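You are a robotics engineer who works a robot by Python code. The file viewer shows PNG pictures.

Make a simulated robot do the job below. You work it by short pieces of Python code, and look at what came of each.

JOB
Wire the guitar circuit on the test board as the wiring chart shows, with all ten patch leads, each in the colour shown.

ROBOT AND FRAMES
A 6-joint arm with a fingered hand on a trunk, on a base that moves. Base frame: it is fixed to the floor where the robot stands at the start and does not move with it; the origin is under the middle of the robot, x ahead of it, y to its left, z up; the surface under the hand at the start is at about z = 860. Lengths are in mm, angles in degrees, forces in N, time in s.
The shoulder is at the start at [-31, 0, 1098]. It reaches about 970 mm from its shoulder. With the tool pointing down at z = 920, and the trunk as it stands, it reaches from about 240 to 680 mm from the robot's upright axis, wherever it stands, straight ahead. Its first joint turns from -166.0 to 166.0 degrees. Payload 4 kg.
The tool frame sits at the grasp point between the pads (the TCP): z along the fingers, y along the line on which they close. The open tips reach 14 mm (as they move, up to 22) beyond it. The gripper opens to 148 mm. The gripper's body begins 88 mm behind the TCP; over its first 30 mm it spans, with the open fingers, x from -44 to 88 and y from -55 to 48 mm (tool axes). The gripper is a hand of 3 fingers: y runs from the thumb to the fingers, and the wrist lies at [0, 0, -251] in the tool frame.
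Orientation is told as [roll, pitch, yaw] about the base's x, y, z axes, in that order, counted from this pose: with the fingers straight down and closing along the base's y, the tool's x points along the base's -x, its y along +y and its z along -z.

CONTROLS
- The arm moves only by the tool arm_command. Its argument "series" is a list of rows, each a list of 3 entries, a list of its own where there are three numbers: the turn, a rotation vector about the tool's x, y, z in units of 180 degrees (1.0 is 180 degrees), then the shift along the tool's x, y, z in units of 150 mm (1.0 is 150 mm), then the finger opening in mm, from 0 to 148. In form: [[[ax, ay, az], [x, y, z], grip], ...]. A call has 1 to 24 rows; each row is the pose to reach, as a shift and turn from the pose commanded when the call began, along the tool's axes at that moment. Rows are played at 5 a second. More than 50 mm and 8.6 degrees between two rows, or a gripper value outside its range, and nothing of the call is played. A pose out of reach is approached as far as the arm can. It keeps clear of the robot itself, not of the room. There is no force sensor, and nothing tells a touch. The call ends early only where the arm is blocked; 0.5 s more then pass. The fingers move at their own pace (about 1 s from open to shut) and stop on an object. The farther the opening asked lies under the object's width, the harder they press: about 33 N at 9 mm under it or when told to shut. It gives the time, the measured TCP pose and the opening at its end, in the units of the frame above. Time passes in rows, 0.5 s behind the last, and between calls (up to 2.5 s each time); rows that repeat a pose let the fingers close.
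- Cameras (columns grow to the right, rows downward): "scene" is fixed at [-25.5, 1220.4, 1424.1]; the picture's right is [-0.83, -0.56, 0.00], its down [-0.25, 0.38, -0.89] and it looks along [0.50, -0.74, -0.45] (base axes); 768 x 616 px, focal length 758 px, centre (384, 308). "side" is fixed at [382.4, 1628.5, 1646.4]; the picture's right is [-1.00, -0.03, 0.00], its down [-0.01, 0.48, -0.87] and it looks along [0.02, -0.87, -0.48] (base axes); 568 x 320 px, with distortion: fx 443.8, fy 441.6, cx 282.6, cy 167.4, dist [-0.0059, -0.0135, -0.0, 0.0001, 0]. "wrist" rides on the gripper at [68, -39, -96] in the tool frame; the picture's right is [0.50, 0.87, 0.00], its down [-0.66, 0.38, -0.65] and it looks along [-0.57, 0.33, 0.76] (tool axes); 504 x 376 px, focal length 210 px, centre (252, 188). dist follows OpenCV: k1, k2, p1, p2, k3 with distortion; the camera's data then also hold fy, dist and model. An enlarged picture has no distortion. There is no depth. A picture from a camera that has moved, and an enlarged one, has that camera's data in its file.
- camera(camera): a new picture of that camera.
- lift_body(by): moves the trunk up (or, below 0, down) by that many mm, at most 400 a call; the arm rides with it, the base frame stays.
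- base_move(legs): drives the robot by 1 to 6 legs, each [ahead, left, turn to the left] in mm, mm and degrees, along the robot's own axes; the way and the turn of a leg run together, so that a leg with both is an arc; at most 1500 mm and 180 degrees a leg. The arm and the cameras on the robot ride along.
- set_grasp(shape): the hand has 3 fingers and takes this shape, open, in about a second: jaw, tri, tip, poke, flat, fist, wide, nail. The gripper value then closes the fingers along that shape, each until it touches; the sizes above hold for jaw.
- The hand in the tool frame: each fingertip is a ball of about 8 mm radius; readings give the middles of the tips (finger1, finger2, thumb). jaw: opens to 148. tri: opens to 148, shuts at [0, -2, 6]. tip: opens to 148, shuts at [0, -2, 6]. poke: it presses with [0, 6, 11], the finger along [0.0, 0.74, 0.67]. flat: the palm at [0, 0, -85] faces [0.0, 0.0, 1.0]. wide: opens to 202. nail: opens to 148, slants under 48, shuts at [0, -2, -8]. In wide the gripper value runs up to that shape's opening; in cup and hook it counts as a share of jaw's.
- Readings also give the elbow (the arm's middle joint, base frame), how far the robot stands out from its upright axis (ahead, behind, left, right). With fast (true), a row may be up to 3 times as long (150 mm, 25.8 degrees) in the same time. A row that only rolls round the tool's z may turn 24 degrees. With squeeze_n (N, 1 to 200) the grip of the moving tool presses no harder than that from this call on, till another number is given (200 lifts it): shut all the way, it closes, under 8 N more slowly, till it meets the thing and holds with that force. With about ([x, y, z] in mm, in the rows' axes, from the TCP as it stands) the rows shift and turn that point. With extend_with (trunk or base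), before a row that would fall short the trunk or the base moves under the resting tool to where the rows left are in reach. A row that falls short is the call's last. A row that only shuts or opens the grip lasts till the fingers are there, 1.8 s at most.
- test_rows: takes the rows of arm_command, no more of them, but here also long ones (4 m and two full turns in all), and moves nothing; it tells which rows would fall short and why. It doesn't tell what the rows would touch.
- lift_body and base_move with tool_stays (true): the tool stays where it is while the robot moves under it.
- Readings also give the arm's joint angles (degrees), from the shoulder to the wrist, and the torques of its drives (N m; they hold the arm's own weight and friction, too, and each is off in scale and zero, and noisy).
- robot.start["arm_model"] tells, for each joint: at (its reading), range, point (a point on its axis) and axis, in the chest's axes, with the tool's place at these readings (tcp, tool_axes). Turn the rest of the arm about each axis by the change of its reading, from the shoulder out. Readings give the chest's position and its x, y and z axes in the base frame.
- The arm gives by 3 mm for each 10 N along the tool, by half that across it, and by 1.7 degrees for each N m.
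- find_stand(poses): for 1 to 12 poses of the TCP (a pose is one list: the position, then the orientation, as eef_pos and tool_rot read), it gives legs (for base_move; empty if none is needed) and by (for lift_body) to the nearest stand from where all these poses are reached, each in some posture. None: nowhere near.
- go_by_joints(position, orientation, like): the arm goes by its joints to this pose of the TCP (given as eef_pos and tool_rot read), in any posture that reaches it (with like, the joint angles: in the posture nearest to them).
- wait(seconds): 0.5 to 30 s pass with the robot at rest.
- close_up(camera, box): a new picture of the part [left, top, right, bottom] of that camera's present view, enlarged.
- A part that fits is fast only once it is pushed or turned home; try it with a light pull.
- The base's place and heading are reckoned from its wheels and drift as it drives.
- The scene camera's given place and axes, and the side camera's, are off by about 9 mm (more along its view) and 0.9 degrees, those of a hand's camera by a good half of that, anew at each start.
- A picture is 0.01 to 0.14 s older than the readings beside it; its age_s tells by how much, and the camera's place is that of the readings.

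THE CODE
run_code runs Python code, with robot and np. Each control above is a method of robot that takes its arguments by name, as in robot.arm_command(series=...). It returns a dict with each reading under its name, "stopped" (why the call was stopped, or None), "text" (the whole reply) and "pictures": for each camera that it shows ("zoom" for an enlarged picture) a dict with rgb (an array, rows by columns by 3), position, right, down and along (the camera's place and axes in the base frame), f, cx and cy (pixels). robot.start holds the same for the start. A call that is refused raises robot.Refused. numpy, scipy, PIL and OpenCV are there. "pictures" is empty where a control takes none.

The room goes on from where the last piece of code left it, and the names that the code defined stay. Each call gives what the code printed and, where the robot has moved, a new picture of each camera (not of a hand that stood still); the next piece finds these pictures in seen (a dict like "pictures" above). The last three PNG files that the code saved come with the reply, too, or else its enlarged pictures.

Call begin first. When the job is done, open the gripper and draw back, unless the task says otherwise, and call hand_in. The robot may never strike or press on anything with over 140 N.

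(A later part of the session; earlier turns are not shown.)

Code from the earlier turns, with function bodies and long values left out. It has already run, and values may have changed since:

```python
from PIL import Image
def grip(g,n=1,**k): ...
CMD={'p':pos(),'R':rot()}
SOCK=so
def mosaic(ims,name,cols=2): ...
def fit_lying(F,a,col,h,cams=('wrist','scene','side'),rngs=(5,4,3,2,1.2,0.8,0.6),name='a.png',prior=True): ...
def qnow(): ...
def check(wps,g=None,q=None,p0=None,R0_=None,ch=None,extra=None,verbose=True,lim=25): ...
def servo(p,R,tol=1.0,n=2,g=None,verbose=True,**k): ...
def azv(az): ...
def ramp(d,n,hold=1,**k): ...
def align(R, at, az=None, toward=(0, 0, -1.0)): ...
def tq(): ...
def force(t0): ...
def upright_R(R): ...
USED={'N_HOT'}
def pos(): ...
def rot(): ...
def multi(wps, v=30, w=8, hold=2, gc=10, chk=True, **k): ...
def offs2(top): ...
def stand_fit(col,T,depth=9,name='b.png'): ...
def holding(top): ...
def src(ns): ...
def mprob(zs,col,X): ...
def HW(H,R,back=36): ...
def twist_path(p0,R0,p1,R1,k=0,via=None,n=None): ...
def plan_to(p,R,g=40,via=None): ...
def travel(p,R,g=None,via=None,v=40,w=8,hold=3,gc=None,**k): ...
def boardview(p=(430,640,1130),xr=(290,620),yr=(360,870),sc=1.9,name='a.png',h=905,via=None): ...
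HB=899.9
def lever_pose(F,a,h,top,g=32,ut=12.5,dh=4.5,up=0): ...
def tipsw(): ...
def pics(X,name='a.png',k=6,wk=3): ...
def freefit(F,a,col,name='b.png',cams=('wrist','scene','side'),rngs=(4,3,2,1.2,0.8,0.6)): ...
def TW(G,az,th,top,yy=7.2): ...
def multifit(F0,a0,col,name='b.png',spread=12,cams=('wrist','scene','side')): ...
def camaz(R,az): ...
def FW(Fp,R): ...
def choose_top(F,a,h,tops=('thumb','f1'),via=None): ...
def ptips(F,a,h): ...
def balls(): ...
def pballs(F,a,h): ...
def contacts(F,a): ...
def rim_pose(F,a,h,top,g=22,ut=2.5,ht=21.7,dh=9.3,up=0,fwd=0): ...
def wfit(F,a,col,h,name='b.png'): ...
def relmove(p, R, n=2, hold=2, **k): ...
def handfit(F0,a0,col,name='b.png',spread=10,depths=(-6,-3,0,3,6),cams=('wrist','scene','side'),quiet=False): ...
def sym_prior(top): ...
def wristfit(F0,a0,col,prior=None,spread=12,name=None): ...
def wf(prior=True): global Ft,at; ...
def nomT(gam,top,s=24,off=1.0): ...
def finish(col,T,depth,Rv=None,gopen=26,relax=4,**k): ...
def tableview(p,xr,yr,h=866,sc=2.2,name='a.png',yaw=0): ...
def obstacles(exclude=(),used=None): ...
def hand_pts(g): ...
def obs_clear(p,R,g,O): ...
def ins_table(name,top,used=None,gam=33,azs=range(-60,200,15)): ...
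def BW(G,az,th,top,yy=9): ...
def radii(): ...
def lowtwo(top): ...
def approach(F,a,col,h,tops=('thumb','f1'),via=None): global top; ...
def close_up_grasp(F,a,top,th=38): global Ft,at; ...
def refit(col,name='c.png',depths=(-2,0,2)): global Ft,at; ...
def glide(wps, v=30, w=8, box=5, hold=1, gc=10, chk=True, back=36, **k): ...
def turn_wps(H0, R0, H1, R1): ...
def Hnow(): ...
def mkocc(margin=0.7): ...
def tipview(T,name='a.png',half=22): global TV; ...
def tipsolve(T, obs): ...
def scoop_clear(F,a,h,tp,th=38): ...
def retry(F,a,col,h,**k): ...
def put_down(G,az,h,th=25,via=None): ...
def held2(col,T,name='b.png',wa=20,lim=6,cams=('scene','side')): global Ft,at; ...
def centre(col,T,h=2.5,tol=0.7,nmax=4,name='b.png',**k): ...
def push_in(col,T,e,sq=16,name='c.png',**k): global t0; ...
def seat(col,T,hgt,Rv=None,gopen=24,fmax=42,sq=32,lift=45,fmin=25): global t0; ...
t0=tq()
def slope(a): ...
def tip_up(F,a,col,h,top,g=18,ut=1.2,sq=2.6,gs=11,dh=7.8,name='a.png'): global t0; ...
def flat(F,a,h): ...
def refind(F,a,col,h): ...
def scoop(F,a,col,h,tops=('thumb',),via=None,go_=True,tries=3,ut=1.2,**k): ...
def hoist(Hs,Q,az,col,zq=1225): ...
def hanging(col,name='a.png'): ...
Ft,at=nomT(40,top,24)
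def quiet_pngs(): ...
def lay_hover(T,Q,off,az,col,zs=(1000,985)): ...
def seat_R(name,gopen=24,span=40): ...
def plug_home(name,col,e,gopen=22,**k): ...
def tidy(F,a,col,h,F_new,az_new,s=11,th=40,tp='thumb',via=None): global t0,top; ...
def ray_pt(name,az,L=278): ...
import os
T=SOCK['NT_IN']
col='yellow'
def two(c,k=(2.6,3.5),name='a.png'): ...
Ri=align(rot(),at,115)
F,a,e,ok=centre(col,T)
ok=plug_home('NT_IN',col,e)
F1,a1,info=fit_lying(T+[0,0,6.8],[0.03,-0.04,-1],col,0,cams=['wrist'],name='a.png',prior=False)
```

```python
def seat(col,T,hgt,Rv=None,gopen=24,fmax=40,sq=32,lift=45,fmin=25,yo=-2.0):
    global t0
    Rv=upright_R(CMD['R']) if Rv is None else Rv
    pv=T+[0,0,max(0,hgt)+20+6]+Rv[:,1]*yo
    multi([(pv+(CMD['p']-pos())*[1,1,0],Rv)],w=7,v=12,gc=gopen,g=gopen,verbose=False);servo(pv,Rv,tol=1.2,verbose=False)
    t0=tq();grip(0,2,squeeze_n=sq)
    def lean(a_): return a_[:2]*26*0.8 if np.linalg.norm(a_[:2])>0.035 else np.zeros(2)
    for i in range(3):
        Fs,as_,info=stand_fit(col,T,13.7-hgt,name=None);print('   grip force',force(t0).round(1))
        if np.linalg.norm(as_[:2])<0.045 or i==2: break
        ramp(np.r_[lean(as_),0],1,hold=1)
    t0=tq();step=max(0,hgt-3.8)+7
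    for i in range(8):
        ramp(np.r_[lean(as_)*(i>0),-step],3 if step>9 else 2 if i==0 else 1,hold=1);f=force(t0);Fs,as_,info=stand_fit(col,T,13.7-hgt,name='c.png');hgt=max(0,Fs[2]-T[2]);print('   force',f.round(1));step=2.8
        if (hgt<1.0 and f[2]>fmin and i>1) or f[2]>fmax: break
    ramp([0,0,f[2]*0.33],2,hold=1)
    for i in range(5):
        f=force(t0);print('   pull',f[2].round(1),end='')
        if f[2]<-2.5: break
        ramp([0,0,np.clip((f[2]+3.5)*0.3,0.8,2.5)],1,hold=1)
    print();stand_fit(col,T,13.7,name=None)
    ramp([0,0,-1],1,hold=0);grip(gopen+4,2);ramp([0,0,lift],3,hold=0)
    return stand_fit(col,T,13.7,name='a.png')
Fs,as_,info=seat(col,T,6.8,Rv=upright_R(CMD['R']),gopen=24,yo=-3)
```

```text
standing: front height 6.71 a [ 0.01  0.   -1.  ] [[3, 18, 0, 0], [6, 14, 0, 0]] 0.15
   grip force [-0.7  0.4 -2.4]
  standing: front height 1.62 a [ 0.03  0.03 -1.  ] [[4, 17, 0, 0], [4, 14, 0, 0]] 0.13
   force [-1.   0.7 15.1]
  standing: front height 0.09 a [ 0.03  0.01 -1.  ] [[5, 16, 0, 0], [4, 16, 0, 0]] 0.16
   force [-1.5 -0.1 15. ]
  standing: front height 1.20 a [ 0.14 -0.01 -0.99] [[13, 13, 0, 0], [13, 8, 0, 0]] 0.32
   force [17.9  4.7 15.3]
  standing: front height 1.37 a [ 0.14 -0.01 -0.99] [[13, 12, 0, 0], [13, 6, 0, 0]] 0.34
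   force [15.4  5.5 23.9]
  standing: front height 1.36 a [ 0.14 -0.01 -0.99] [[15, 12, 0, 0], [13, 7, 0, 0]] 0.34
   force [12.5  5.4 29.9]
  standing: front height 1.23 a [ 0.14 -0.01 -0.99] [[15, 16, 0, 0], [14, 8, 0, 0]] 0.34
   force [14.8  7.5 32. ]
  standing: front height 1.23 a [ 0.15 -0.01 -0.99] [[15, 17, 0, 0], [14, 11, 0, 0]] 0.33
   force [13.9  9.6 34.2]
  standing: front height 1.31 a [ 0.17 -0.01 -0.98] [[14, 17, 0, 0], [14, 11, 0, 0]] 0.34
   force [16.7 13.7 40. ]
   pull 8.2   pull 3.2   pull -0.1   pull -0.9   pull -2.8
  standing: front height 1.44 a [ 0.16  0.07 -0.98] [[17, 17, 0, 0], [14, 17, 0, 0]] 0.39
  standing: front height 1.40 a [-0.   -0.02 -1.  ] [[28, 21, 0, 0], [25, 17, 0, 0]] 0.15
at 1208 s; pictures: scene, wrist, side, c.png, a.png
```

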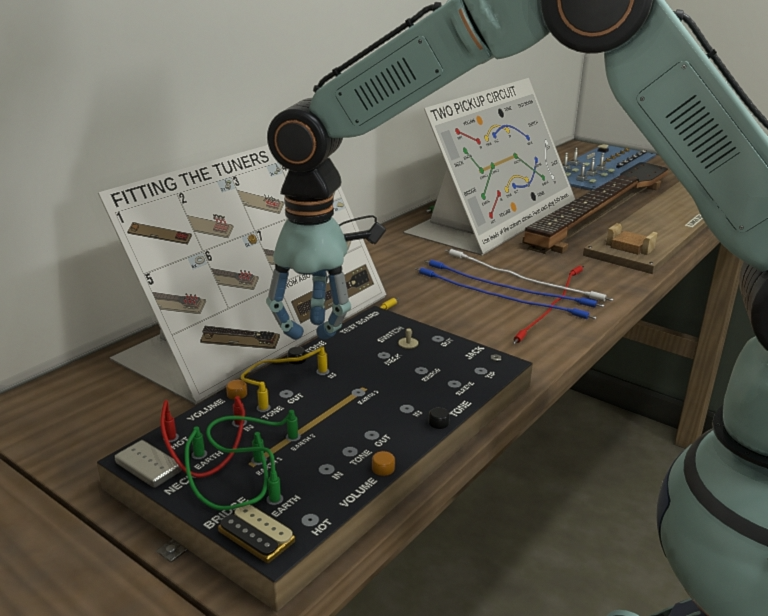

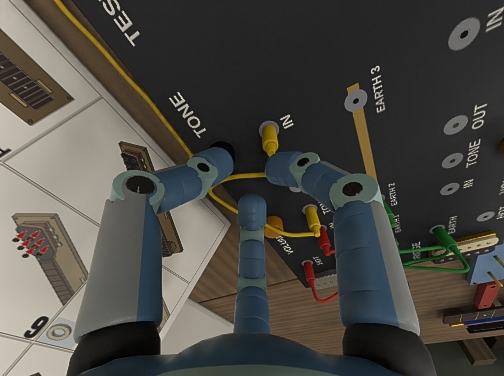

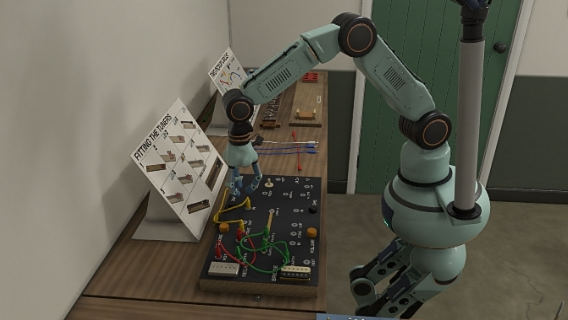

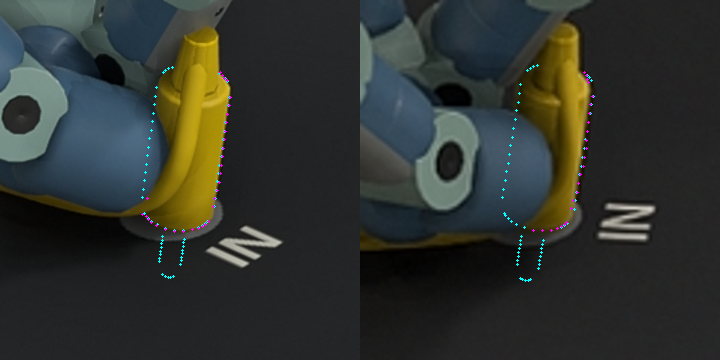

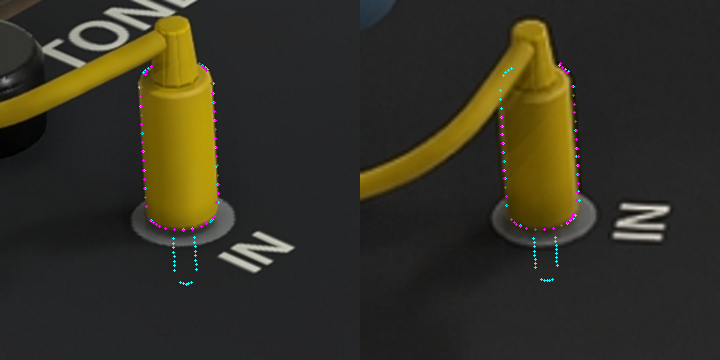

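```python
def seat(col,T,hgt,Rv=None,gopen=24,fmax=34,sq=32,lift=45,yo=-1.5,hg=22):
    global t0
    Rv=upright_R(CMD['R']) if Rv is None else Rv
    pv=T+[0,0,max(0,hgt)+hg+6]+Rv[:,1]*yo
    multi([(pv+(CMD['p']-pos())*[1,1,0],Rv)],w=7,v=12,gc=gopen,g=gopen,verbose=False);servo(pv,Rv,tol=1.2,verbose=False)
    t0=tq();grip(0,2,squeeze_n=sq)
    for i in range(3):
        Fs,as_,info=stand_fit(col,T,13.7-hgt,name=None);print('   grip force',force(t0).round(1),radii())
        if np.linalg.norm(as_[:2])<0.045 or i==2: break
        ramp(np.r_[as_[:2]*20,0],1,hold=1)
    t0=tq();step=max(0,hgt-3.8)+(7 if hgt>3 else 5);z0=pos()[2]-hgt;last=False
    for i in range(7):
        ramp([0,0,-step],3 if step>9 else 2 if i==0 else 1,hold=1);f=force(t0);Fs,as_,info=stand_fit(col,T,13.7-hgt,name='c.png');hgt=max(0,Fs[2]-T[2]);slip=z0-(pos()[2]-hgt)
        print('   force',f.round(1),'slip %.1f'%slip);step=2.5
        if last or f[2]>fmax or slip>7 or np.linalg.norm(as_[:2])>0.09: break
        if hgt<0.4:
            if f[2]>20: break
            last=True;step=1.5
    ramp([0,0,f[2]*0.3],2,hold=1)
    if hgt<0.7:
        for i in range(5):
            f=force(t0);print('   pull',f[2].round(1),end='')
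            if f[2]<-2.5: break
            ramp([0,0,np.clip((f[2]+3.5)*0.3,0.8,2.5)],1,hold=1)
        print();stand_fit(col,T,13.7,name=None);ramp([0,0,-1],1,hold=0)
    grip(gopen+4,2);ramp([0,0,lift],3,hold=0)
    return stand_fit(col,T,13.7,name='a.png')
print(pos()-T)
multi([(T+[0,0,62],CMD['R'])],hold=1,verbose=False)
Fs,as_,info=seat(col,T,1.4,Rv=upright_R(CMD['R']),gopen=24)
```

```text
[17.63 -2.2  68.15]
  standing: front height 1.01 a [ 0.01  0.02 -1.  ] [[8, 14, 0, 0], [7, 12, 0, 0]] 0.22
   grip force [-0.2  0.4 -3.5] [11.7 11.9  8.5]
  standing: front height 0.92 a [ 0.02  0.01 -1.  ] [[6, 16, 0, 0], [7, 11, 0, 0]] 0.18
   force [ 0.4  0.2 14.2] slip 1.3
  standing: front height -0.10 a [ 0.03  0.04 -1.  ] [[5, 16, 0, 0], [7, 11, 0, 0]] 0.14
   force [ 1.4  0.8 17.7] slip 1.5
  standing: front height -0.20 a [ 0.03  0.04 -1.  ] [[5, 15, 0, 0], [7, 11, 0, 0]] 0.15
   force [ 2.4  0.2 20.8] slip 1.6
   pull 4.6   pull -3.0
  standing: front height -0.13 a [ 0.03  0.01 -1.  ] [[7, 14, 0, 0], [8, 12, 0, 0]] 0.24
  standing: front height 0.37 a [ 0.03 -0.05 -1.  ] [[28, 21, 0, 0], [24, 17, 0, 0]] 0.16
at 1219 s; pictures: scene, wrist, side, c.png, a.png
```

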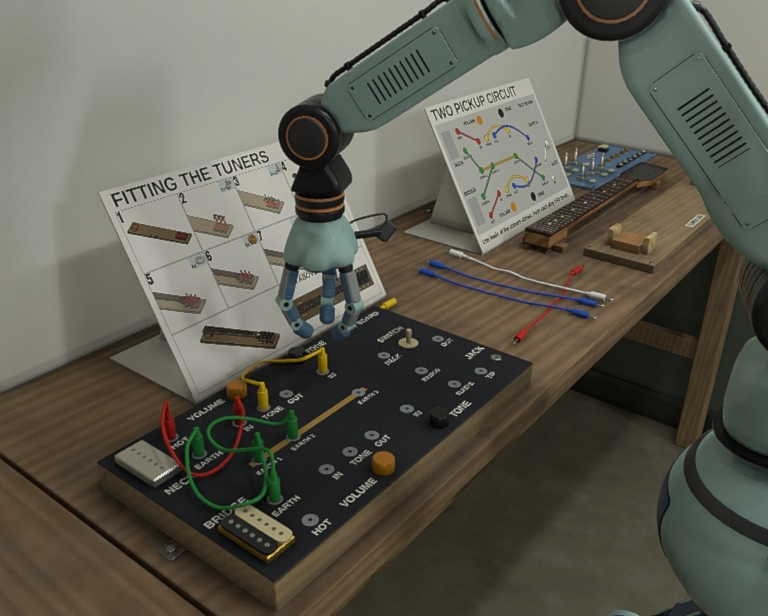

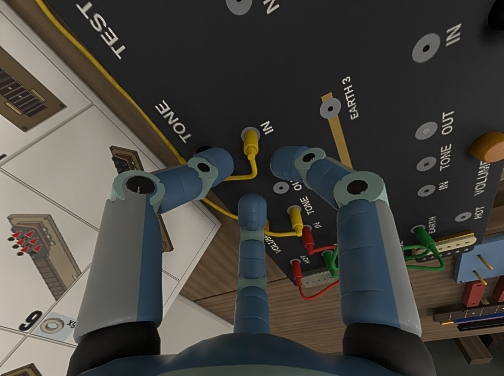

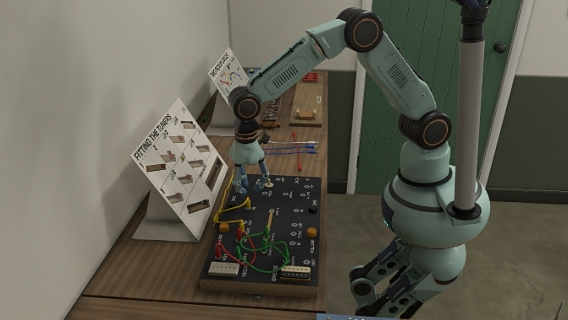

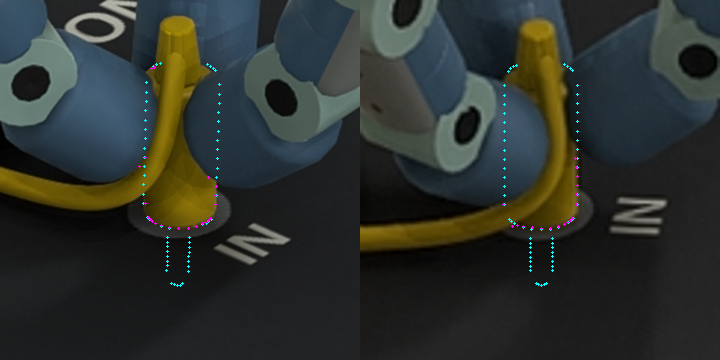

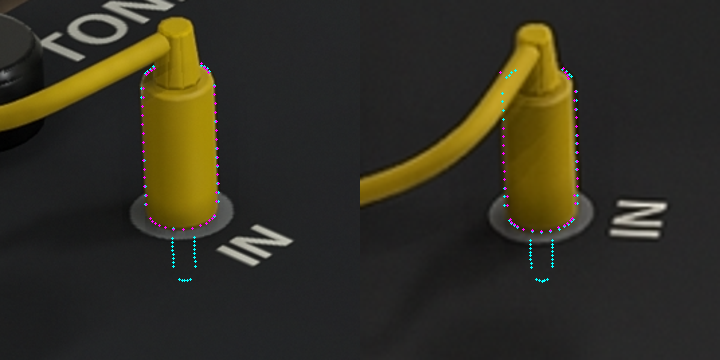

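```python
COLS={'N_HOT':'red','NV_IN':'red','N_EARTH':'green','E1':'green','B_EARTH':'green','E2':'green','NV_TONE':'yellow','NT_IN':'yellow','NV_OUT':'blue','SW_NECK':'blue','BV_TONE':'yellow','BT_IN':'yellow','BV_OUT':'blue','SW_BRIDGE':'blue','E3':'green','SLEEVE':'green','SW_OUT':'white','TIP':'white','B_HOT':'red','BV_IN':'red'}
ramp([0,0,70],2,hold=0,g=40)
im=boardview((440,560,1130),(280,660),(240,870),1.7,'a.png')
ims=[]
for n in ['NT_IN','NV_TONE','E2','N_HOT']:
    print(n,end='');stand_fit(COLS[n],SOCK[n],13.7,name='tmp.png');ims.append(Image.open('tmp.png').copy())
os.remove('tmp.png')
mosaic(ims,'b.png',2)
```

```text
NT_IN  standing: front height 0.40 a [ 0.03 -0.05 -1.  ] [[28, 21, 0, 0], [24, 17, 0, 0]] 0.15
NV_TONE  standing: front height 0.03 a [ 0.03 -0.03 -1.  ] [[28, 21, 0, 0], [25, 11, 0, 0]] 0.22
E2  standing: front height 0.00 a [-0.02  0.   -1.  ] [[26, 17, 0, 0], [23, 20, 0, 0]] 0.15
N_HOT  standing: front height 0.13 a [ 0.01 -0.02 -1.  ] [[14, 12, 0, 0], [28, 21, 0, 0]] 0.11
at 1223 s; pictures: scene, wrist, side, a.png, b.png
```

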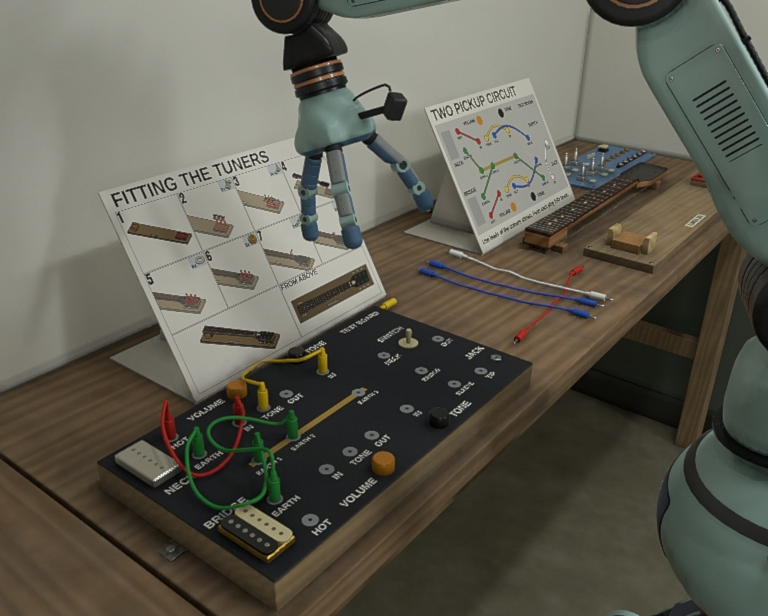

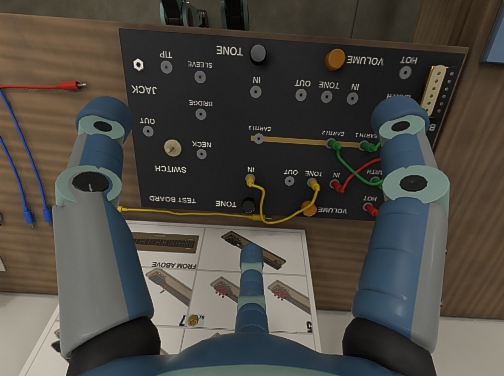

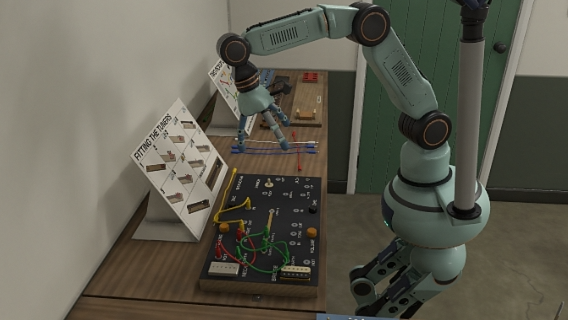

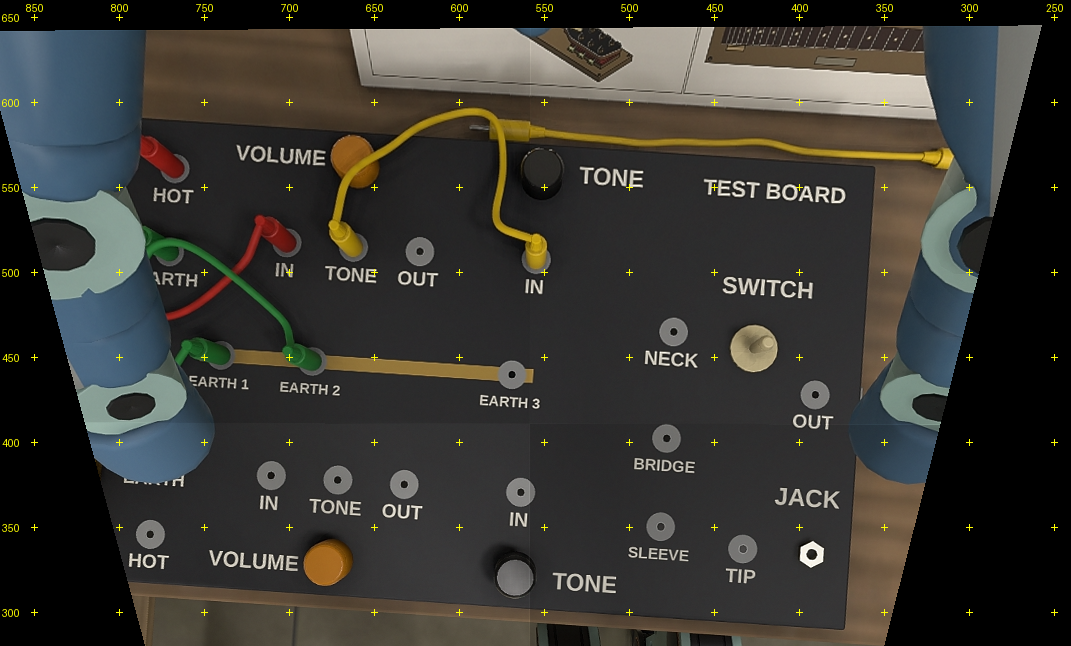

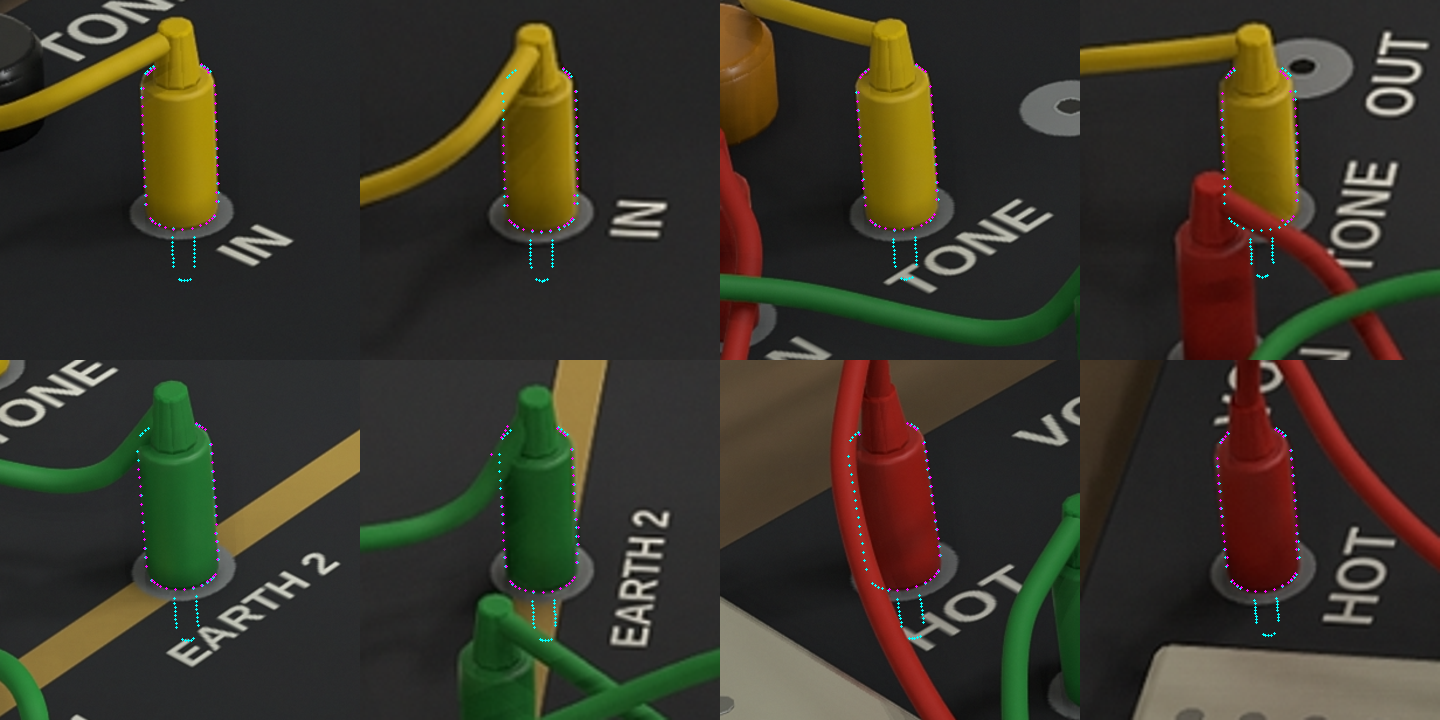

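```python
USED.add('NT_IN')
im=tableview((450,150,1100),(260,680),(-60,340),866,2.2,'a.png')
Image.new('RGB',(8,8)).save('b.png')
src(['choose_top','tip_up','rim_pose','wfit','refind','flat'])
```

```text
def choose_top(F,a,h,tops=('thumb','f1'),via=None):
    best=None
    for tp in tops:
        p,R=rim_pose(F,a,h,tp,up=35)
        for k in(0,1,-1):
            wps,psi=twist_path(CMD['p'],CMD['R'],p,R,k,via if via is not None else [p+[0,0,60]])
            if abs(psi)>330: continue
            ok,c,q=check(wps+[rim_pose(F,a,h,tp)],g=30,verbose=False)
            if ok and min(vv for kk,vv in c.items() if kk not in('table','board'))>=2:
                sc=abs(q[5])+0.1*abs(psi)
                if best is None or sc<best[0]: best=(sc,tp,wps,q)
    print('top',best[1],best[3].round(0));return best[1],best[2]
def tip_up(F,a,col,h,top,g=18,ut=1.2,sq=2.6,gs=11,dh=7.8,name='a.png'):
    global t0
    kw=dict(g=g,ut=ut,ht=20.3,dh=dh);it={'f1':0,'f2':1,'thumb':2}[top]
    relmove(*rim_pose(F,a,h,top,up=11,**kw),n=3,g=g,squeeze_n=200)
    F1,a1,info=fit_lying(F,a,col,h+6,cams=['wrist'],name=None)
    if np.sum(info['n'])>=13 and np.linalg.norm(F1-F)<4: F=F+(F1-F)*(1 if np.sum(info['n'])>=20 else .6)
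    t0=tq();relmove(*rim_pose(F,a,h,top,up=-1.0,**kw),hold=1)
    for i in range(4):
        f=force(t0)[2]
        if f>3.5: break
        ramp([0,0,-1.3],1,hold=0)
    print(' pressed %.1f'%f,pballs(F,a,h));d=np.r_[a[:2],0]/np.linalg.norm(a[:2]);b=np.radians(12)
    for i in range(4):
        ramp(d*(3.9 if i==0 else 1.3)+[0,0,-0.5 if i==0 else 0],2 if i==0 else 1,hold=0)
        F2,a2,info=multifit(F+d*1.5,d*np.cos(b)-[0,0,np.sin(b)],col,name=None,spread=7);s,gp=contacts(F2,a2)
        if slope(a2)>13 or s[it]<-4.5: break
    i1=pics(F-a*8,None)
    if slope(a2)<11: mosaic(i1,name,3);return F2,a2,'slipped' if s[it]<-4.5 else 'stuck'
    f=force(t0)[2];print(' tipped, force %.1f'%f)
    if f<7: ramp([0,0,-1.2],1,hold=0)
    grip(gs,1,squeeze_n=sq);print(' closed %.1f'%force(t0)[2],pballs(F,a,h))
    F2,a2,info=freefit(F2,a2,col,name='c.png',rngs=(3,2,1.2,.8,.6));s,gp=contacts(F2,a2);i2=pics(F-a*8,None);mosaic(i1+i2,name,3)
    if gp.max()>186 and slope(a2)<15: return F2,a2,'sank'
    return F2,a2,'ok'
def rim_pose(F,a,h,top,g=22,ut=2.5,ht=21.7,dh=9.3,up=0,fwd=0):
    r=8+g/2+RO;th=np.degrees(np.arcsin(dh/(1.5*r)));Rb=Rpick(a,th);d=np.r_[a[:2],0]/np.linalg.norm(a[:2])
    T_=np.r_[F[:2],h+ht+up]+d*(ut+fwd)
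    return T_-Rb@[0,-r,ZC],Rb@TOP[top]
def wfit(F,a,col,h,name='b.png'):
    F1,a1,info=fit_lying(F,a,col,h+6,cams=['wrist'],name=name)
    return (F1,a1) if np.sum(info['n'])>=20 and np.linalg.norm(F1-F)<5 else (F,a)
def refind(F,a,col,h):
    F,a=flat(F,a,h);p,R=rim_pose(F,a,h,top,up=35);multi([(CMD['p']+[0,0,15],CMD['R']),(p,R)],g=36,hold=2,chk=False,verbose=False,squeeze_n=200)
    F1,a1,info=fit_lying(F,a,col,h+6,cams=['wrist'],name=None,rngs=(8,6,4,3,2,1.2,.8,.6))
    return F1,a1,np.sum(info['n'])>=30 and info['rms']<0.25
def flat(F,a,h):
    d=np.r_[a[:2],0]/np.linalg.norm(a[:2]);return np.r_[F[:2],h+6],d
at 1226 s; pictures: scene, wrist, side, a.png, b.png
```

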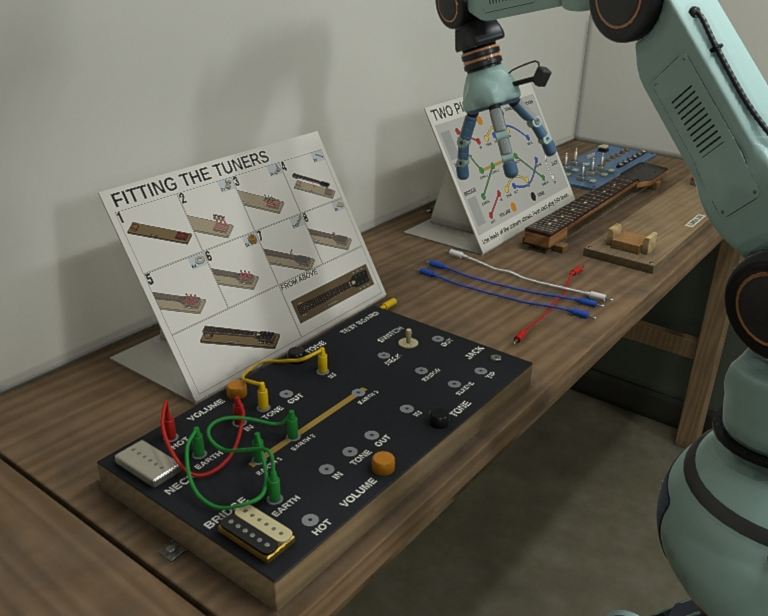

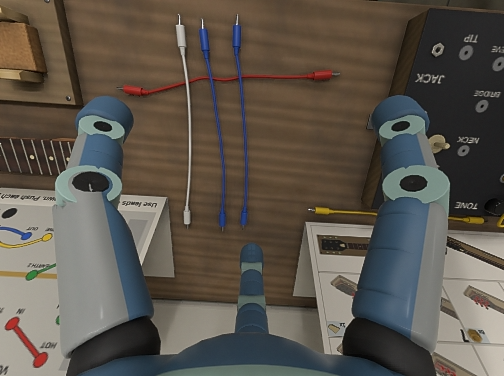

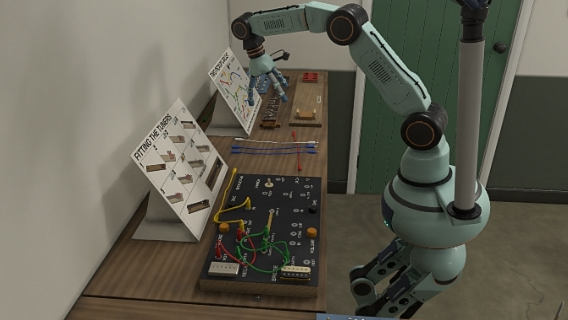

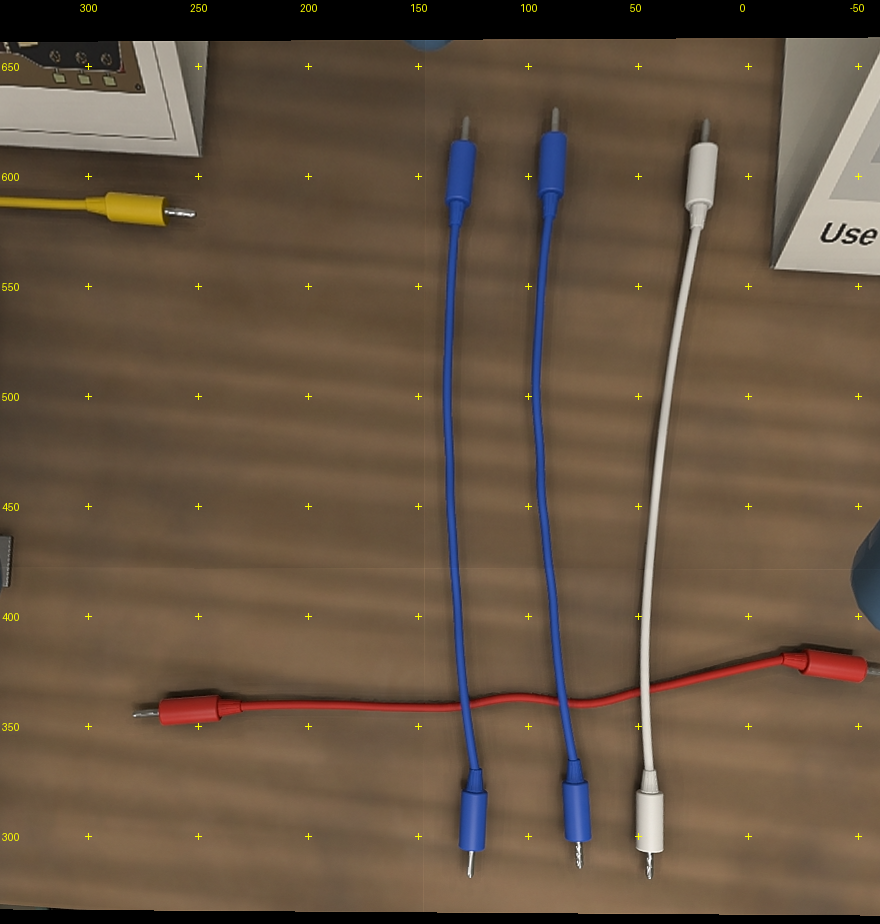

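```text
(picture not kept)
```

```python
col='blue';h=860.
F,a,info=fit_lying([616,130,866],azv(-4),col,h+6,cams=['wrist','scene'],name=None)
top,wps=choose_top(F,a,h,('thumb',))
print(check(wps+[rim_pose(F,a,h,'thumb'),BW(F-a*22+[0,0,6],-4,38,'thumb')],g=24))
ins_table('NV_OUT','thumb');ins_table('SW_NECK','thumb',used=USED|{'NV_OUT'})
```

```text
fit F [614.07 129.37 865.23] a [ 0.99 -0.1  -0.  ] [[28, 21, 0, 0], [28, 21, 0, 0]] 0.21
top thumb [ 27.  41.  82.  16.  35. 149.]
0 q [ 27.  30.  66.  -3.  89. -51.]  {}
1 q [ 27.  32.  66.  -1.  82. -15.]  {}
2 q [27. 33. 67.  1. 76. 19.]  {}
3 q [27. 35. 67.  4. 69. 54.]  {}
4 q [27. 37. 67.  6. 61. 88.]  {}
5 q [27. 38. 67.  7. 59. 99.]  {}
6 q [ 27.  38.  74.   9.  51. 120.]  {}
7 q [ 28.  38.  81.  15.  39. 150.]  {}
8 q [ 27.  41.  82.  16.  35. 149.]  {'table': 2}
9 q [ 31.  37. 100.  92.  19.  70.]  {'table': 0}
(True, {'stand2': np.float64(84.79764006868406), 'stand1': np.float64(58.04206571424791), 'guitar': np.float64(131.09176125445737), 'knobs': np.float64(351.70345176857967), 'switch': np.float64(242.02891471598545), 'pickups': np.float64(591.4631613236038), 'wall': np.float64(143.17048037858456), 'table': np.float64(-0.09745078745856972), 'board': np.float64(164.84094025560907)}, array([ 30.65,  36.56, 100.43,  92.12,  18.8 ,  70.26]))
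NV_OUT -60:5(NV_TONE)/6(NV_TONE) -45:4(E2)/13(NV_TONE) -30:6(NV_TONE)/12(kNV) -15:2(NV_TONE)/10(NV_TONE) 0:2(NV_TONE)/2(NV_TONE) 15:4(NV_TONE)/-4(NV_TONE) 30:6(NV_TONE)/-7(NV_TONE) 45:10(NV_TONE)/0(NV_TONE) 60:15(NT_IN)/6(NV_TONE) 75:-2(NT_IN)/13(NV_TONE) 90:-10(NT_IN)/12(kNV) 105:7(NT_IN)/10(NV_TONE) 120:5(kNT)/2(NV_TONE) 135:7(kNT)/-4(NV_TONE) 150:4(NV_TONE)/-7(NV_TONE) 165:2(NV_TONE)/0(NV_TONE) 180:2(NV_TONE)/6(NV_TONE) 195:4(NV_TONE)/13(NV_TONE)
SW_NECK -60:15(switch)/1(switch) -45:11(switch)/-1(switch) -30:9(switch)/0(switch) -15:7(switch)/7(switch) 0:ok 15:ok 30:ok 45:6(switch)/8(switch) 60:-4(switch)/1(switch) 75:-12(switch)/-1(switch) 90:-6(switch)/0(switch) 105:4(switch)/7(switch) 120:ok 135:ok 150:ok 165:7(switch)/8(switch) 180:8(switch)/1(switch) 195:11(switch)/-1(switch)
at 1226 s; pictures: 2331_zoom.png, 2332_zoom.png
```

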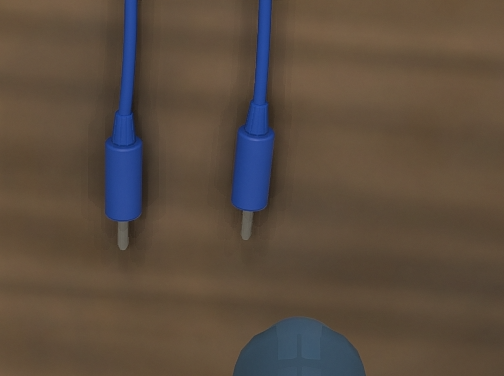

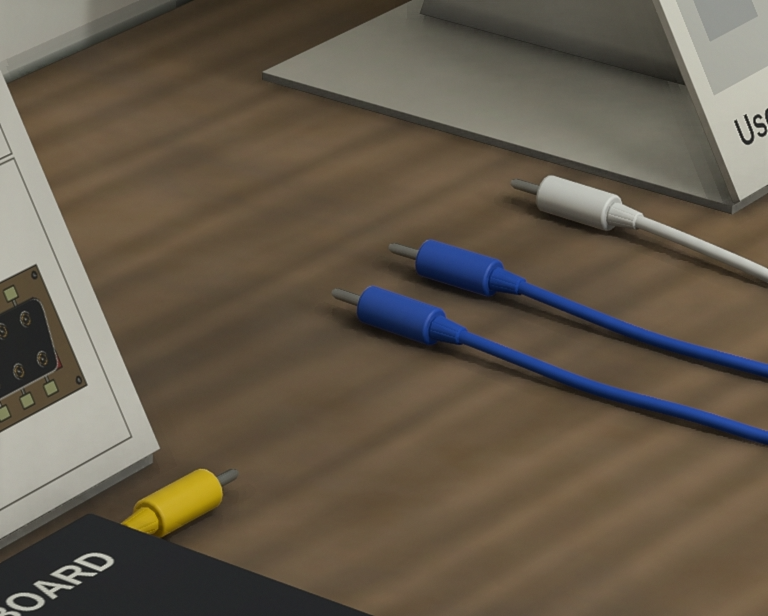

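```python
F,a,ok=scoop(F,a,col,h);print(ok)
Image.new('RGB',(8,8)).save('a.png')
```

```text
top thumb [ 27.  41.  82.  16.  35. 149.]
fit F [613.02 129.38 866.01] a [ 0.99 -0.11 -0.  ] [[28, 16, 0, 0]] 0.13
fit F [615.05 131.51 866.  ] a [ 0.99 -0.11 -0.  ] [[16, 4, 0, 0]] 0.07
 pressed 4.4 [[-29.6, -17.6, 11.7], [-29.0, 17.5, 13.4], [-0.3, -0.4, 19.9]]
F [614.1 130.3 865.6] slope 8.9 az -7.6 [[18, 2, 0, 0], [0, 15, 0, 0], [3, 7, 0, 0]] 0.21
  s [25.3 25.8 -2.2] dist [17.3 18.1 13.9] gaps [ 79.  88. 194.] angle to tool 66 r [17.1 17.  16.6]
F [615.2 130.5 865.6] slope 17.7 az -8.2 [[21, 4, 0, 0], [0, 10, 0, 0], [8, 4, 0, 0]] 0.24
  s [24.4 25.5 -1. ] dist [17.3 18.1 15.5] gaps [ 89. 104. 167.] angle to tool 57 r [17.1 17.  17.7]
 tipped, force 6.0
 closed 8.9 [[-23.0, -16.6, 11.0], [-23.1, 15.6, 10.8], [4.3, 0.1, 18.3]]
F [615.3 130.  865. ] slope 17.2 az -8.3 [[16, 4, 0, 0], [0, 8, 0, 0], [5, 3, 0, 0]] 0.16
  s [23.6 24.8  0.3] dist [16.  16.3 13.9] gaps [ 89. 101. 171.] angle to tool 58 r [15.3 15.8 15.2]
try 0 ok
tilted [14.5 14.7 13.9] [-3.49 -1.04  5.11]
g7 [13.4 13.6 11.7]
lifted [12.2 11.7  8.4]
g4 [12.2 11.7  8.4]
F [619.  130.1 884.5] slope 19.9 az -2.3 [[6, 7, 0, 0], [1, 4, 0, 0], [3, 1, 0, 0]] 0.07
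  s [23.4 21.7 14.6] dist [13.5 14.5 14.9] gaps [ 95.  98. 168.] angle to tool 32 r [12.2 11.7  8.4]
fit not used
True
at 1245 s; pictures: scene, wrist, side, b.png, c.png, a.png
```

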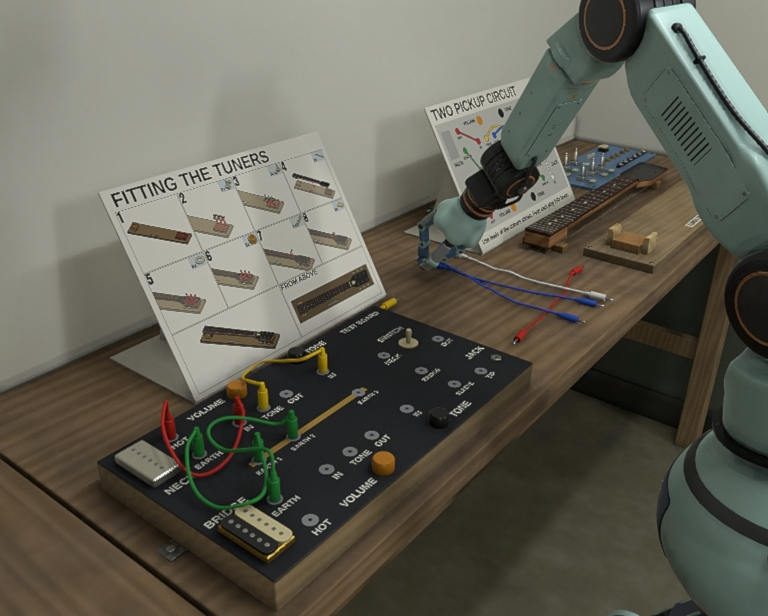

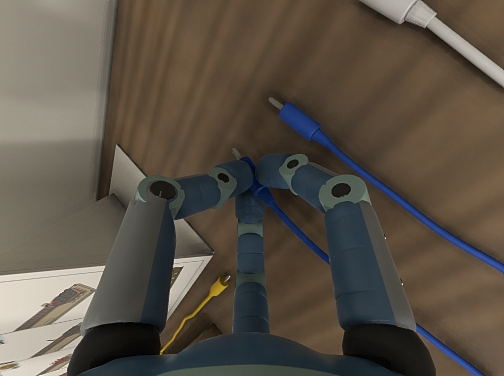

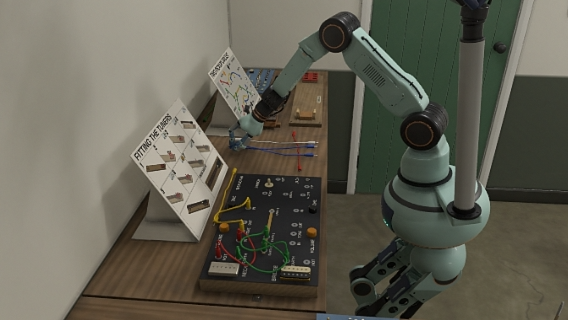

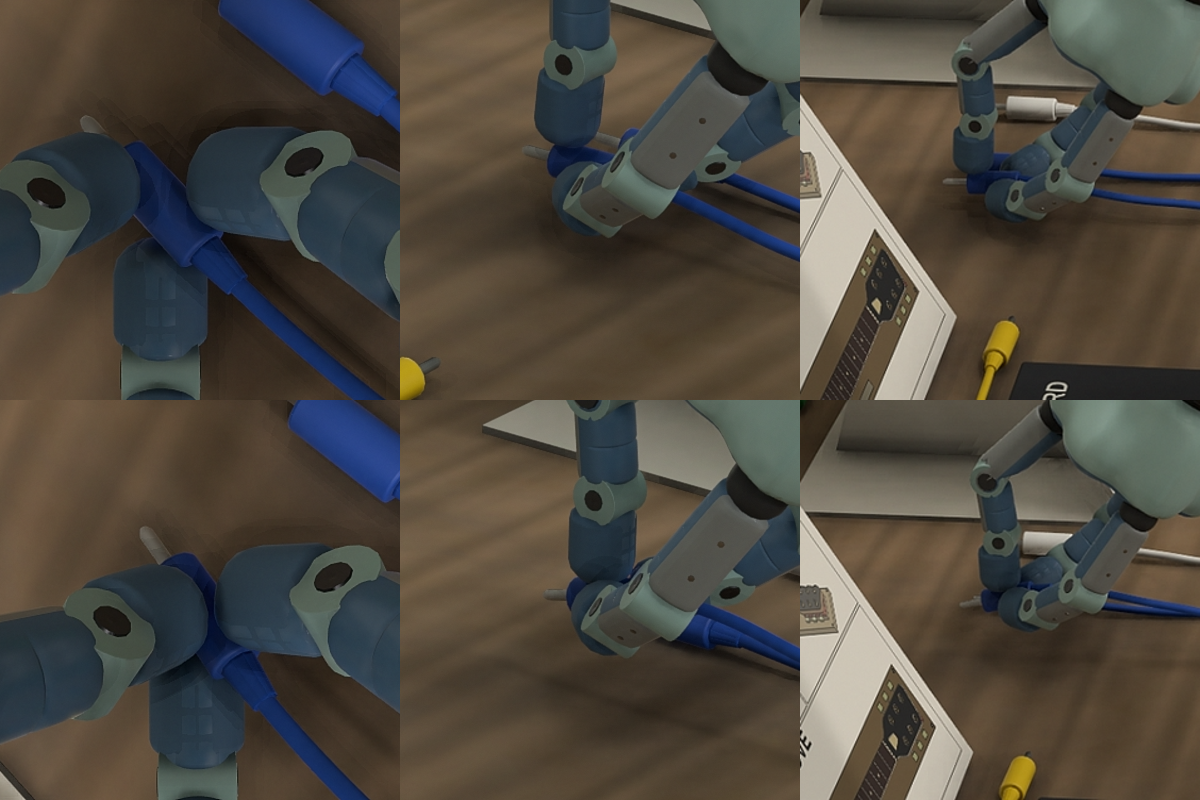

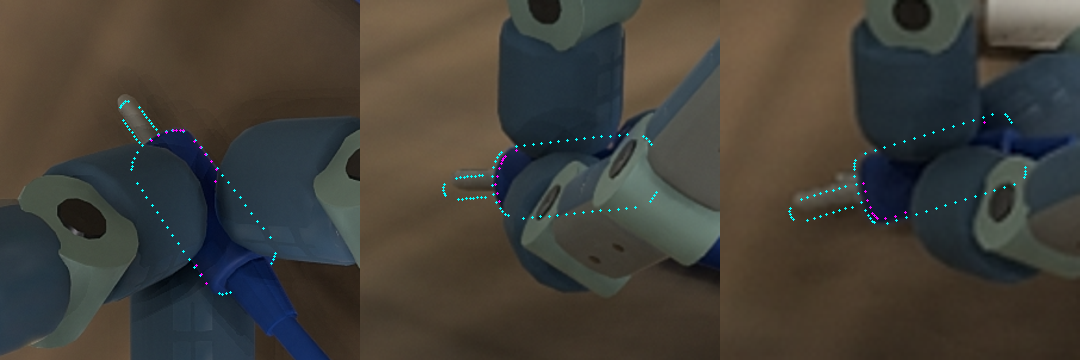

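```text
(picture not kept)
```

```python
Q=np.array([352,425,HB])
off=hoist([[565,138,935],[505,145,1030],[410,150,1100],[350,160,1235]],Q,62,col,zq=1235);print(off)
```

```text
[12.9 12.4  9.2]
[12.9 12.4  9.4] [ 25. -19. 114.  39.  77. -95.]
F [ 352.   423.  1201.3] slope 84.6 az -124.7 [[7, 6, 0, 0], [18, 13, 0, 0], [1, 4, 0, 0]] 0.15
  s [23.7 24.  11.5] dist [14.5 13.7 15.5] gaps [ 91.  93. 176.] angle to tool 40 r [12.9 12.4  9.4]
hanging tip [388. 468. 987.] from H [  34.   42. -250.]
[  34.13   41.94 -249.89]
at 1261 s; pictures: scene, wrist, side, a.png
```

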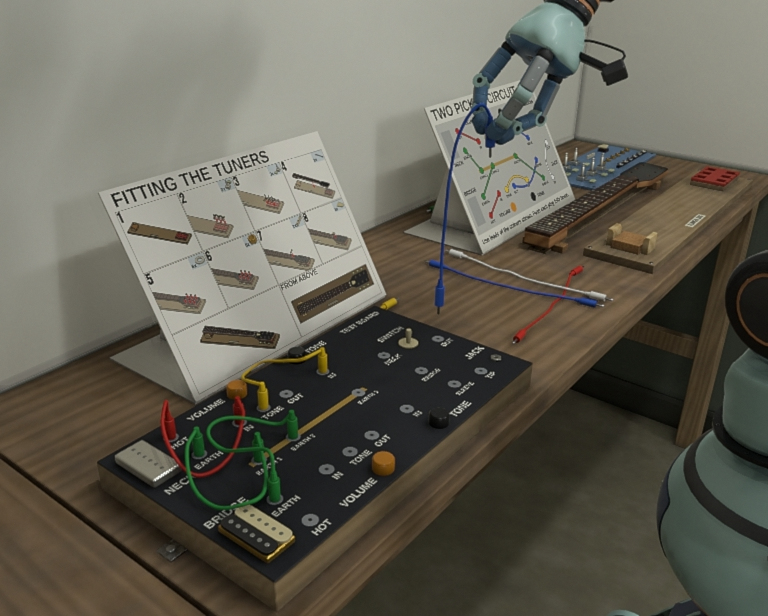

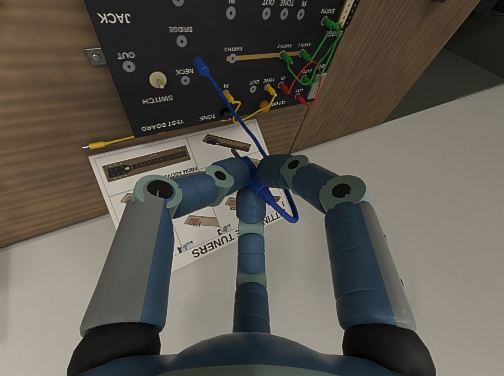

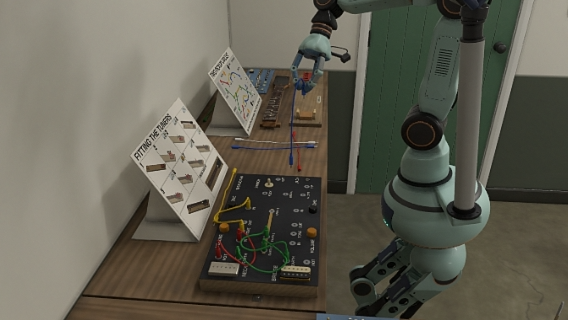

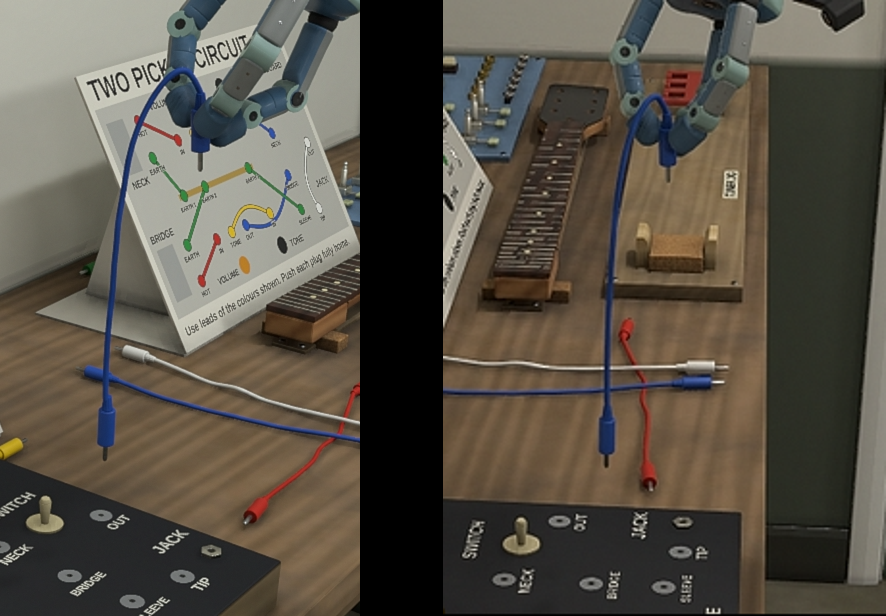

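```python
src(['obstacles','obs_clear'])
import io,contextlib
def quiet(f,*a,**k):
    with contextlib.redirect_stdout(io.StringIO()): return f(*a,**k)
def scoop_map(name,azs,Ls,add=()):
    keep=set(USED);USED.update([name]+list(add))
    for az in azs: print(az,[(L,tuple(ray_pt(name,az,L).round().astype(int).tolist()),quiet(scoop_clear,np.r_[ray_pt(name,az,L),HB+6],azv(az),HB,'thumb')) for L in Ls])
    USED.clear();USED.update(keep)
scoop_map('SW_NECK',range(100,135,5),(180,210,240,270))
```

```text
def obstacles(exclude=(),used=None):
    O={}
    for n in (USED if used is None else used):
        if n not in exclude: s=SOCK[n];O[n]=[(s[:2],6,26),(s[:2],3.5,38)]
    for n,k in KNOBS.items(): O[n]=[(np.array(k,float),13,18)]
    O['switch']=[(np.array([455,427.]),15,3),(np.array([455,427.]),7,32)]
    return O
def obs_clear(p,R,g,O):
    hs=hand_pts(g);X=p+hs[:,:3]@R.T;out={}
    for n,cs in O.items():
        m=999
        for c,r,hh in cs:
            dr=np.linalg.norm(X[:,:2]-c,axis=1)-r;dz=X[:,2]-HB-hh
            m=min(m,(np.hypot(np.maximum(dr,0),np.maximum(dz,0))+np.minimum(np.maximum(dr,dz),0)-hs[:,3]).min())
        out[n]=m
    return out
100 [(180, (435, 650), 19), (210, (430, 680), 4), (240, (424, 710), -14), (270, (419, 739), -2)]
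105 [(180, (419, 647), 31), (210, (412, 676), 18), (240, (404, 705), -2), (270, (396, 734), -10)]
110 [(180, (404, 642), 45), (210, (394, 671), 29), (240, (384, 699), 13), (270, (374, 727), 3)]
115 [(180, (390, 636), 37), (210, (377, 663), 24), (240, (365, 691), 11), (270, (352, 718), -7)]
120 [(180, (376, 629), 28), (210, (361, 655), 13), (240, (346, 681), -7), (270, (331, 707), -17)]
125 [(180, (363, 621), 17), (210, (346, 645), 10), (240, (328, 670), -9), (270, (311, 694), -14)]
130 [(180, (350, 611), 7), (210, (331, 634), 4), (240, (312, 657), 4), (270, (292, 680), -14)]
at 1261 s; pictures: none, as the robot has not moved
```

```python
Ri=align(rot(),at,120);Q=np.array([381,697,HB])
glide([HW([398,646,1215],Ri)],v=25,hold=2);print(qnow().round(0),radii())
off=hanging(col)
```

```text
[ -12.   11.   84.   36.   90. -112.] [12.9 12.4 10.1]
hanging tip [388. 688. 963.] from H [ -13.   41. -251.]
at 1266 s; pictures: scene, wrist, side, a.png
```

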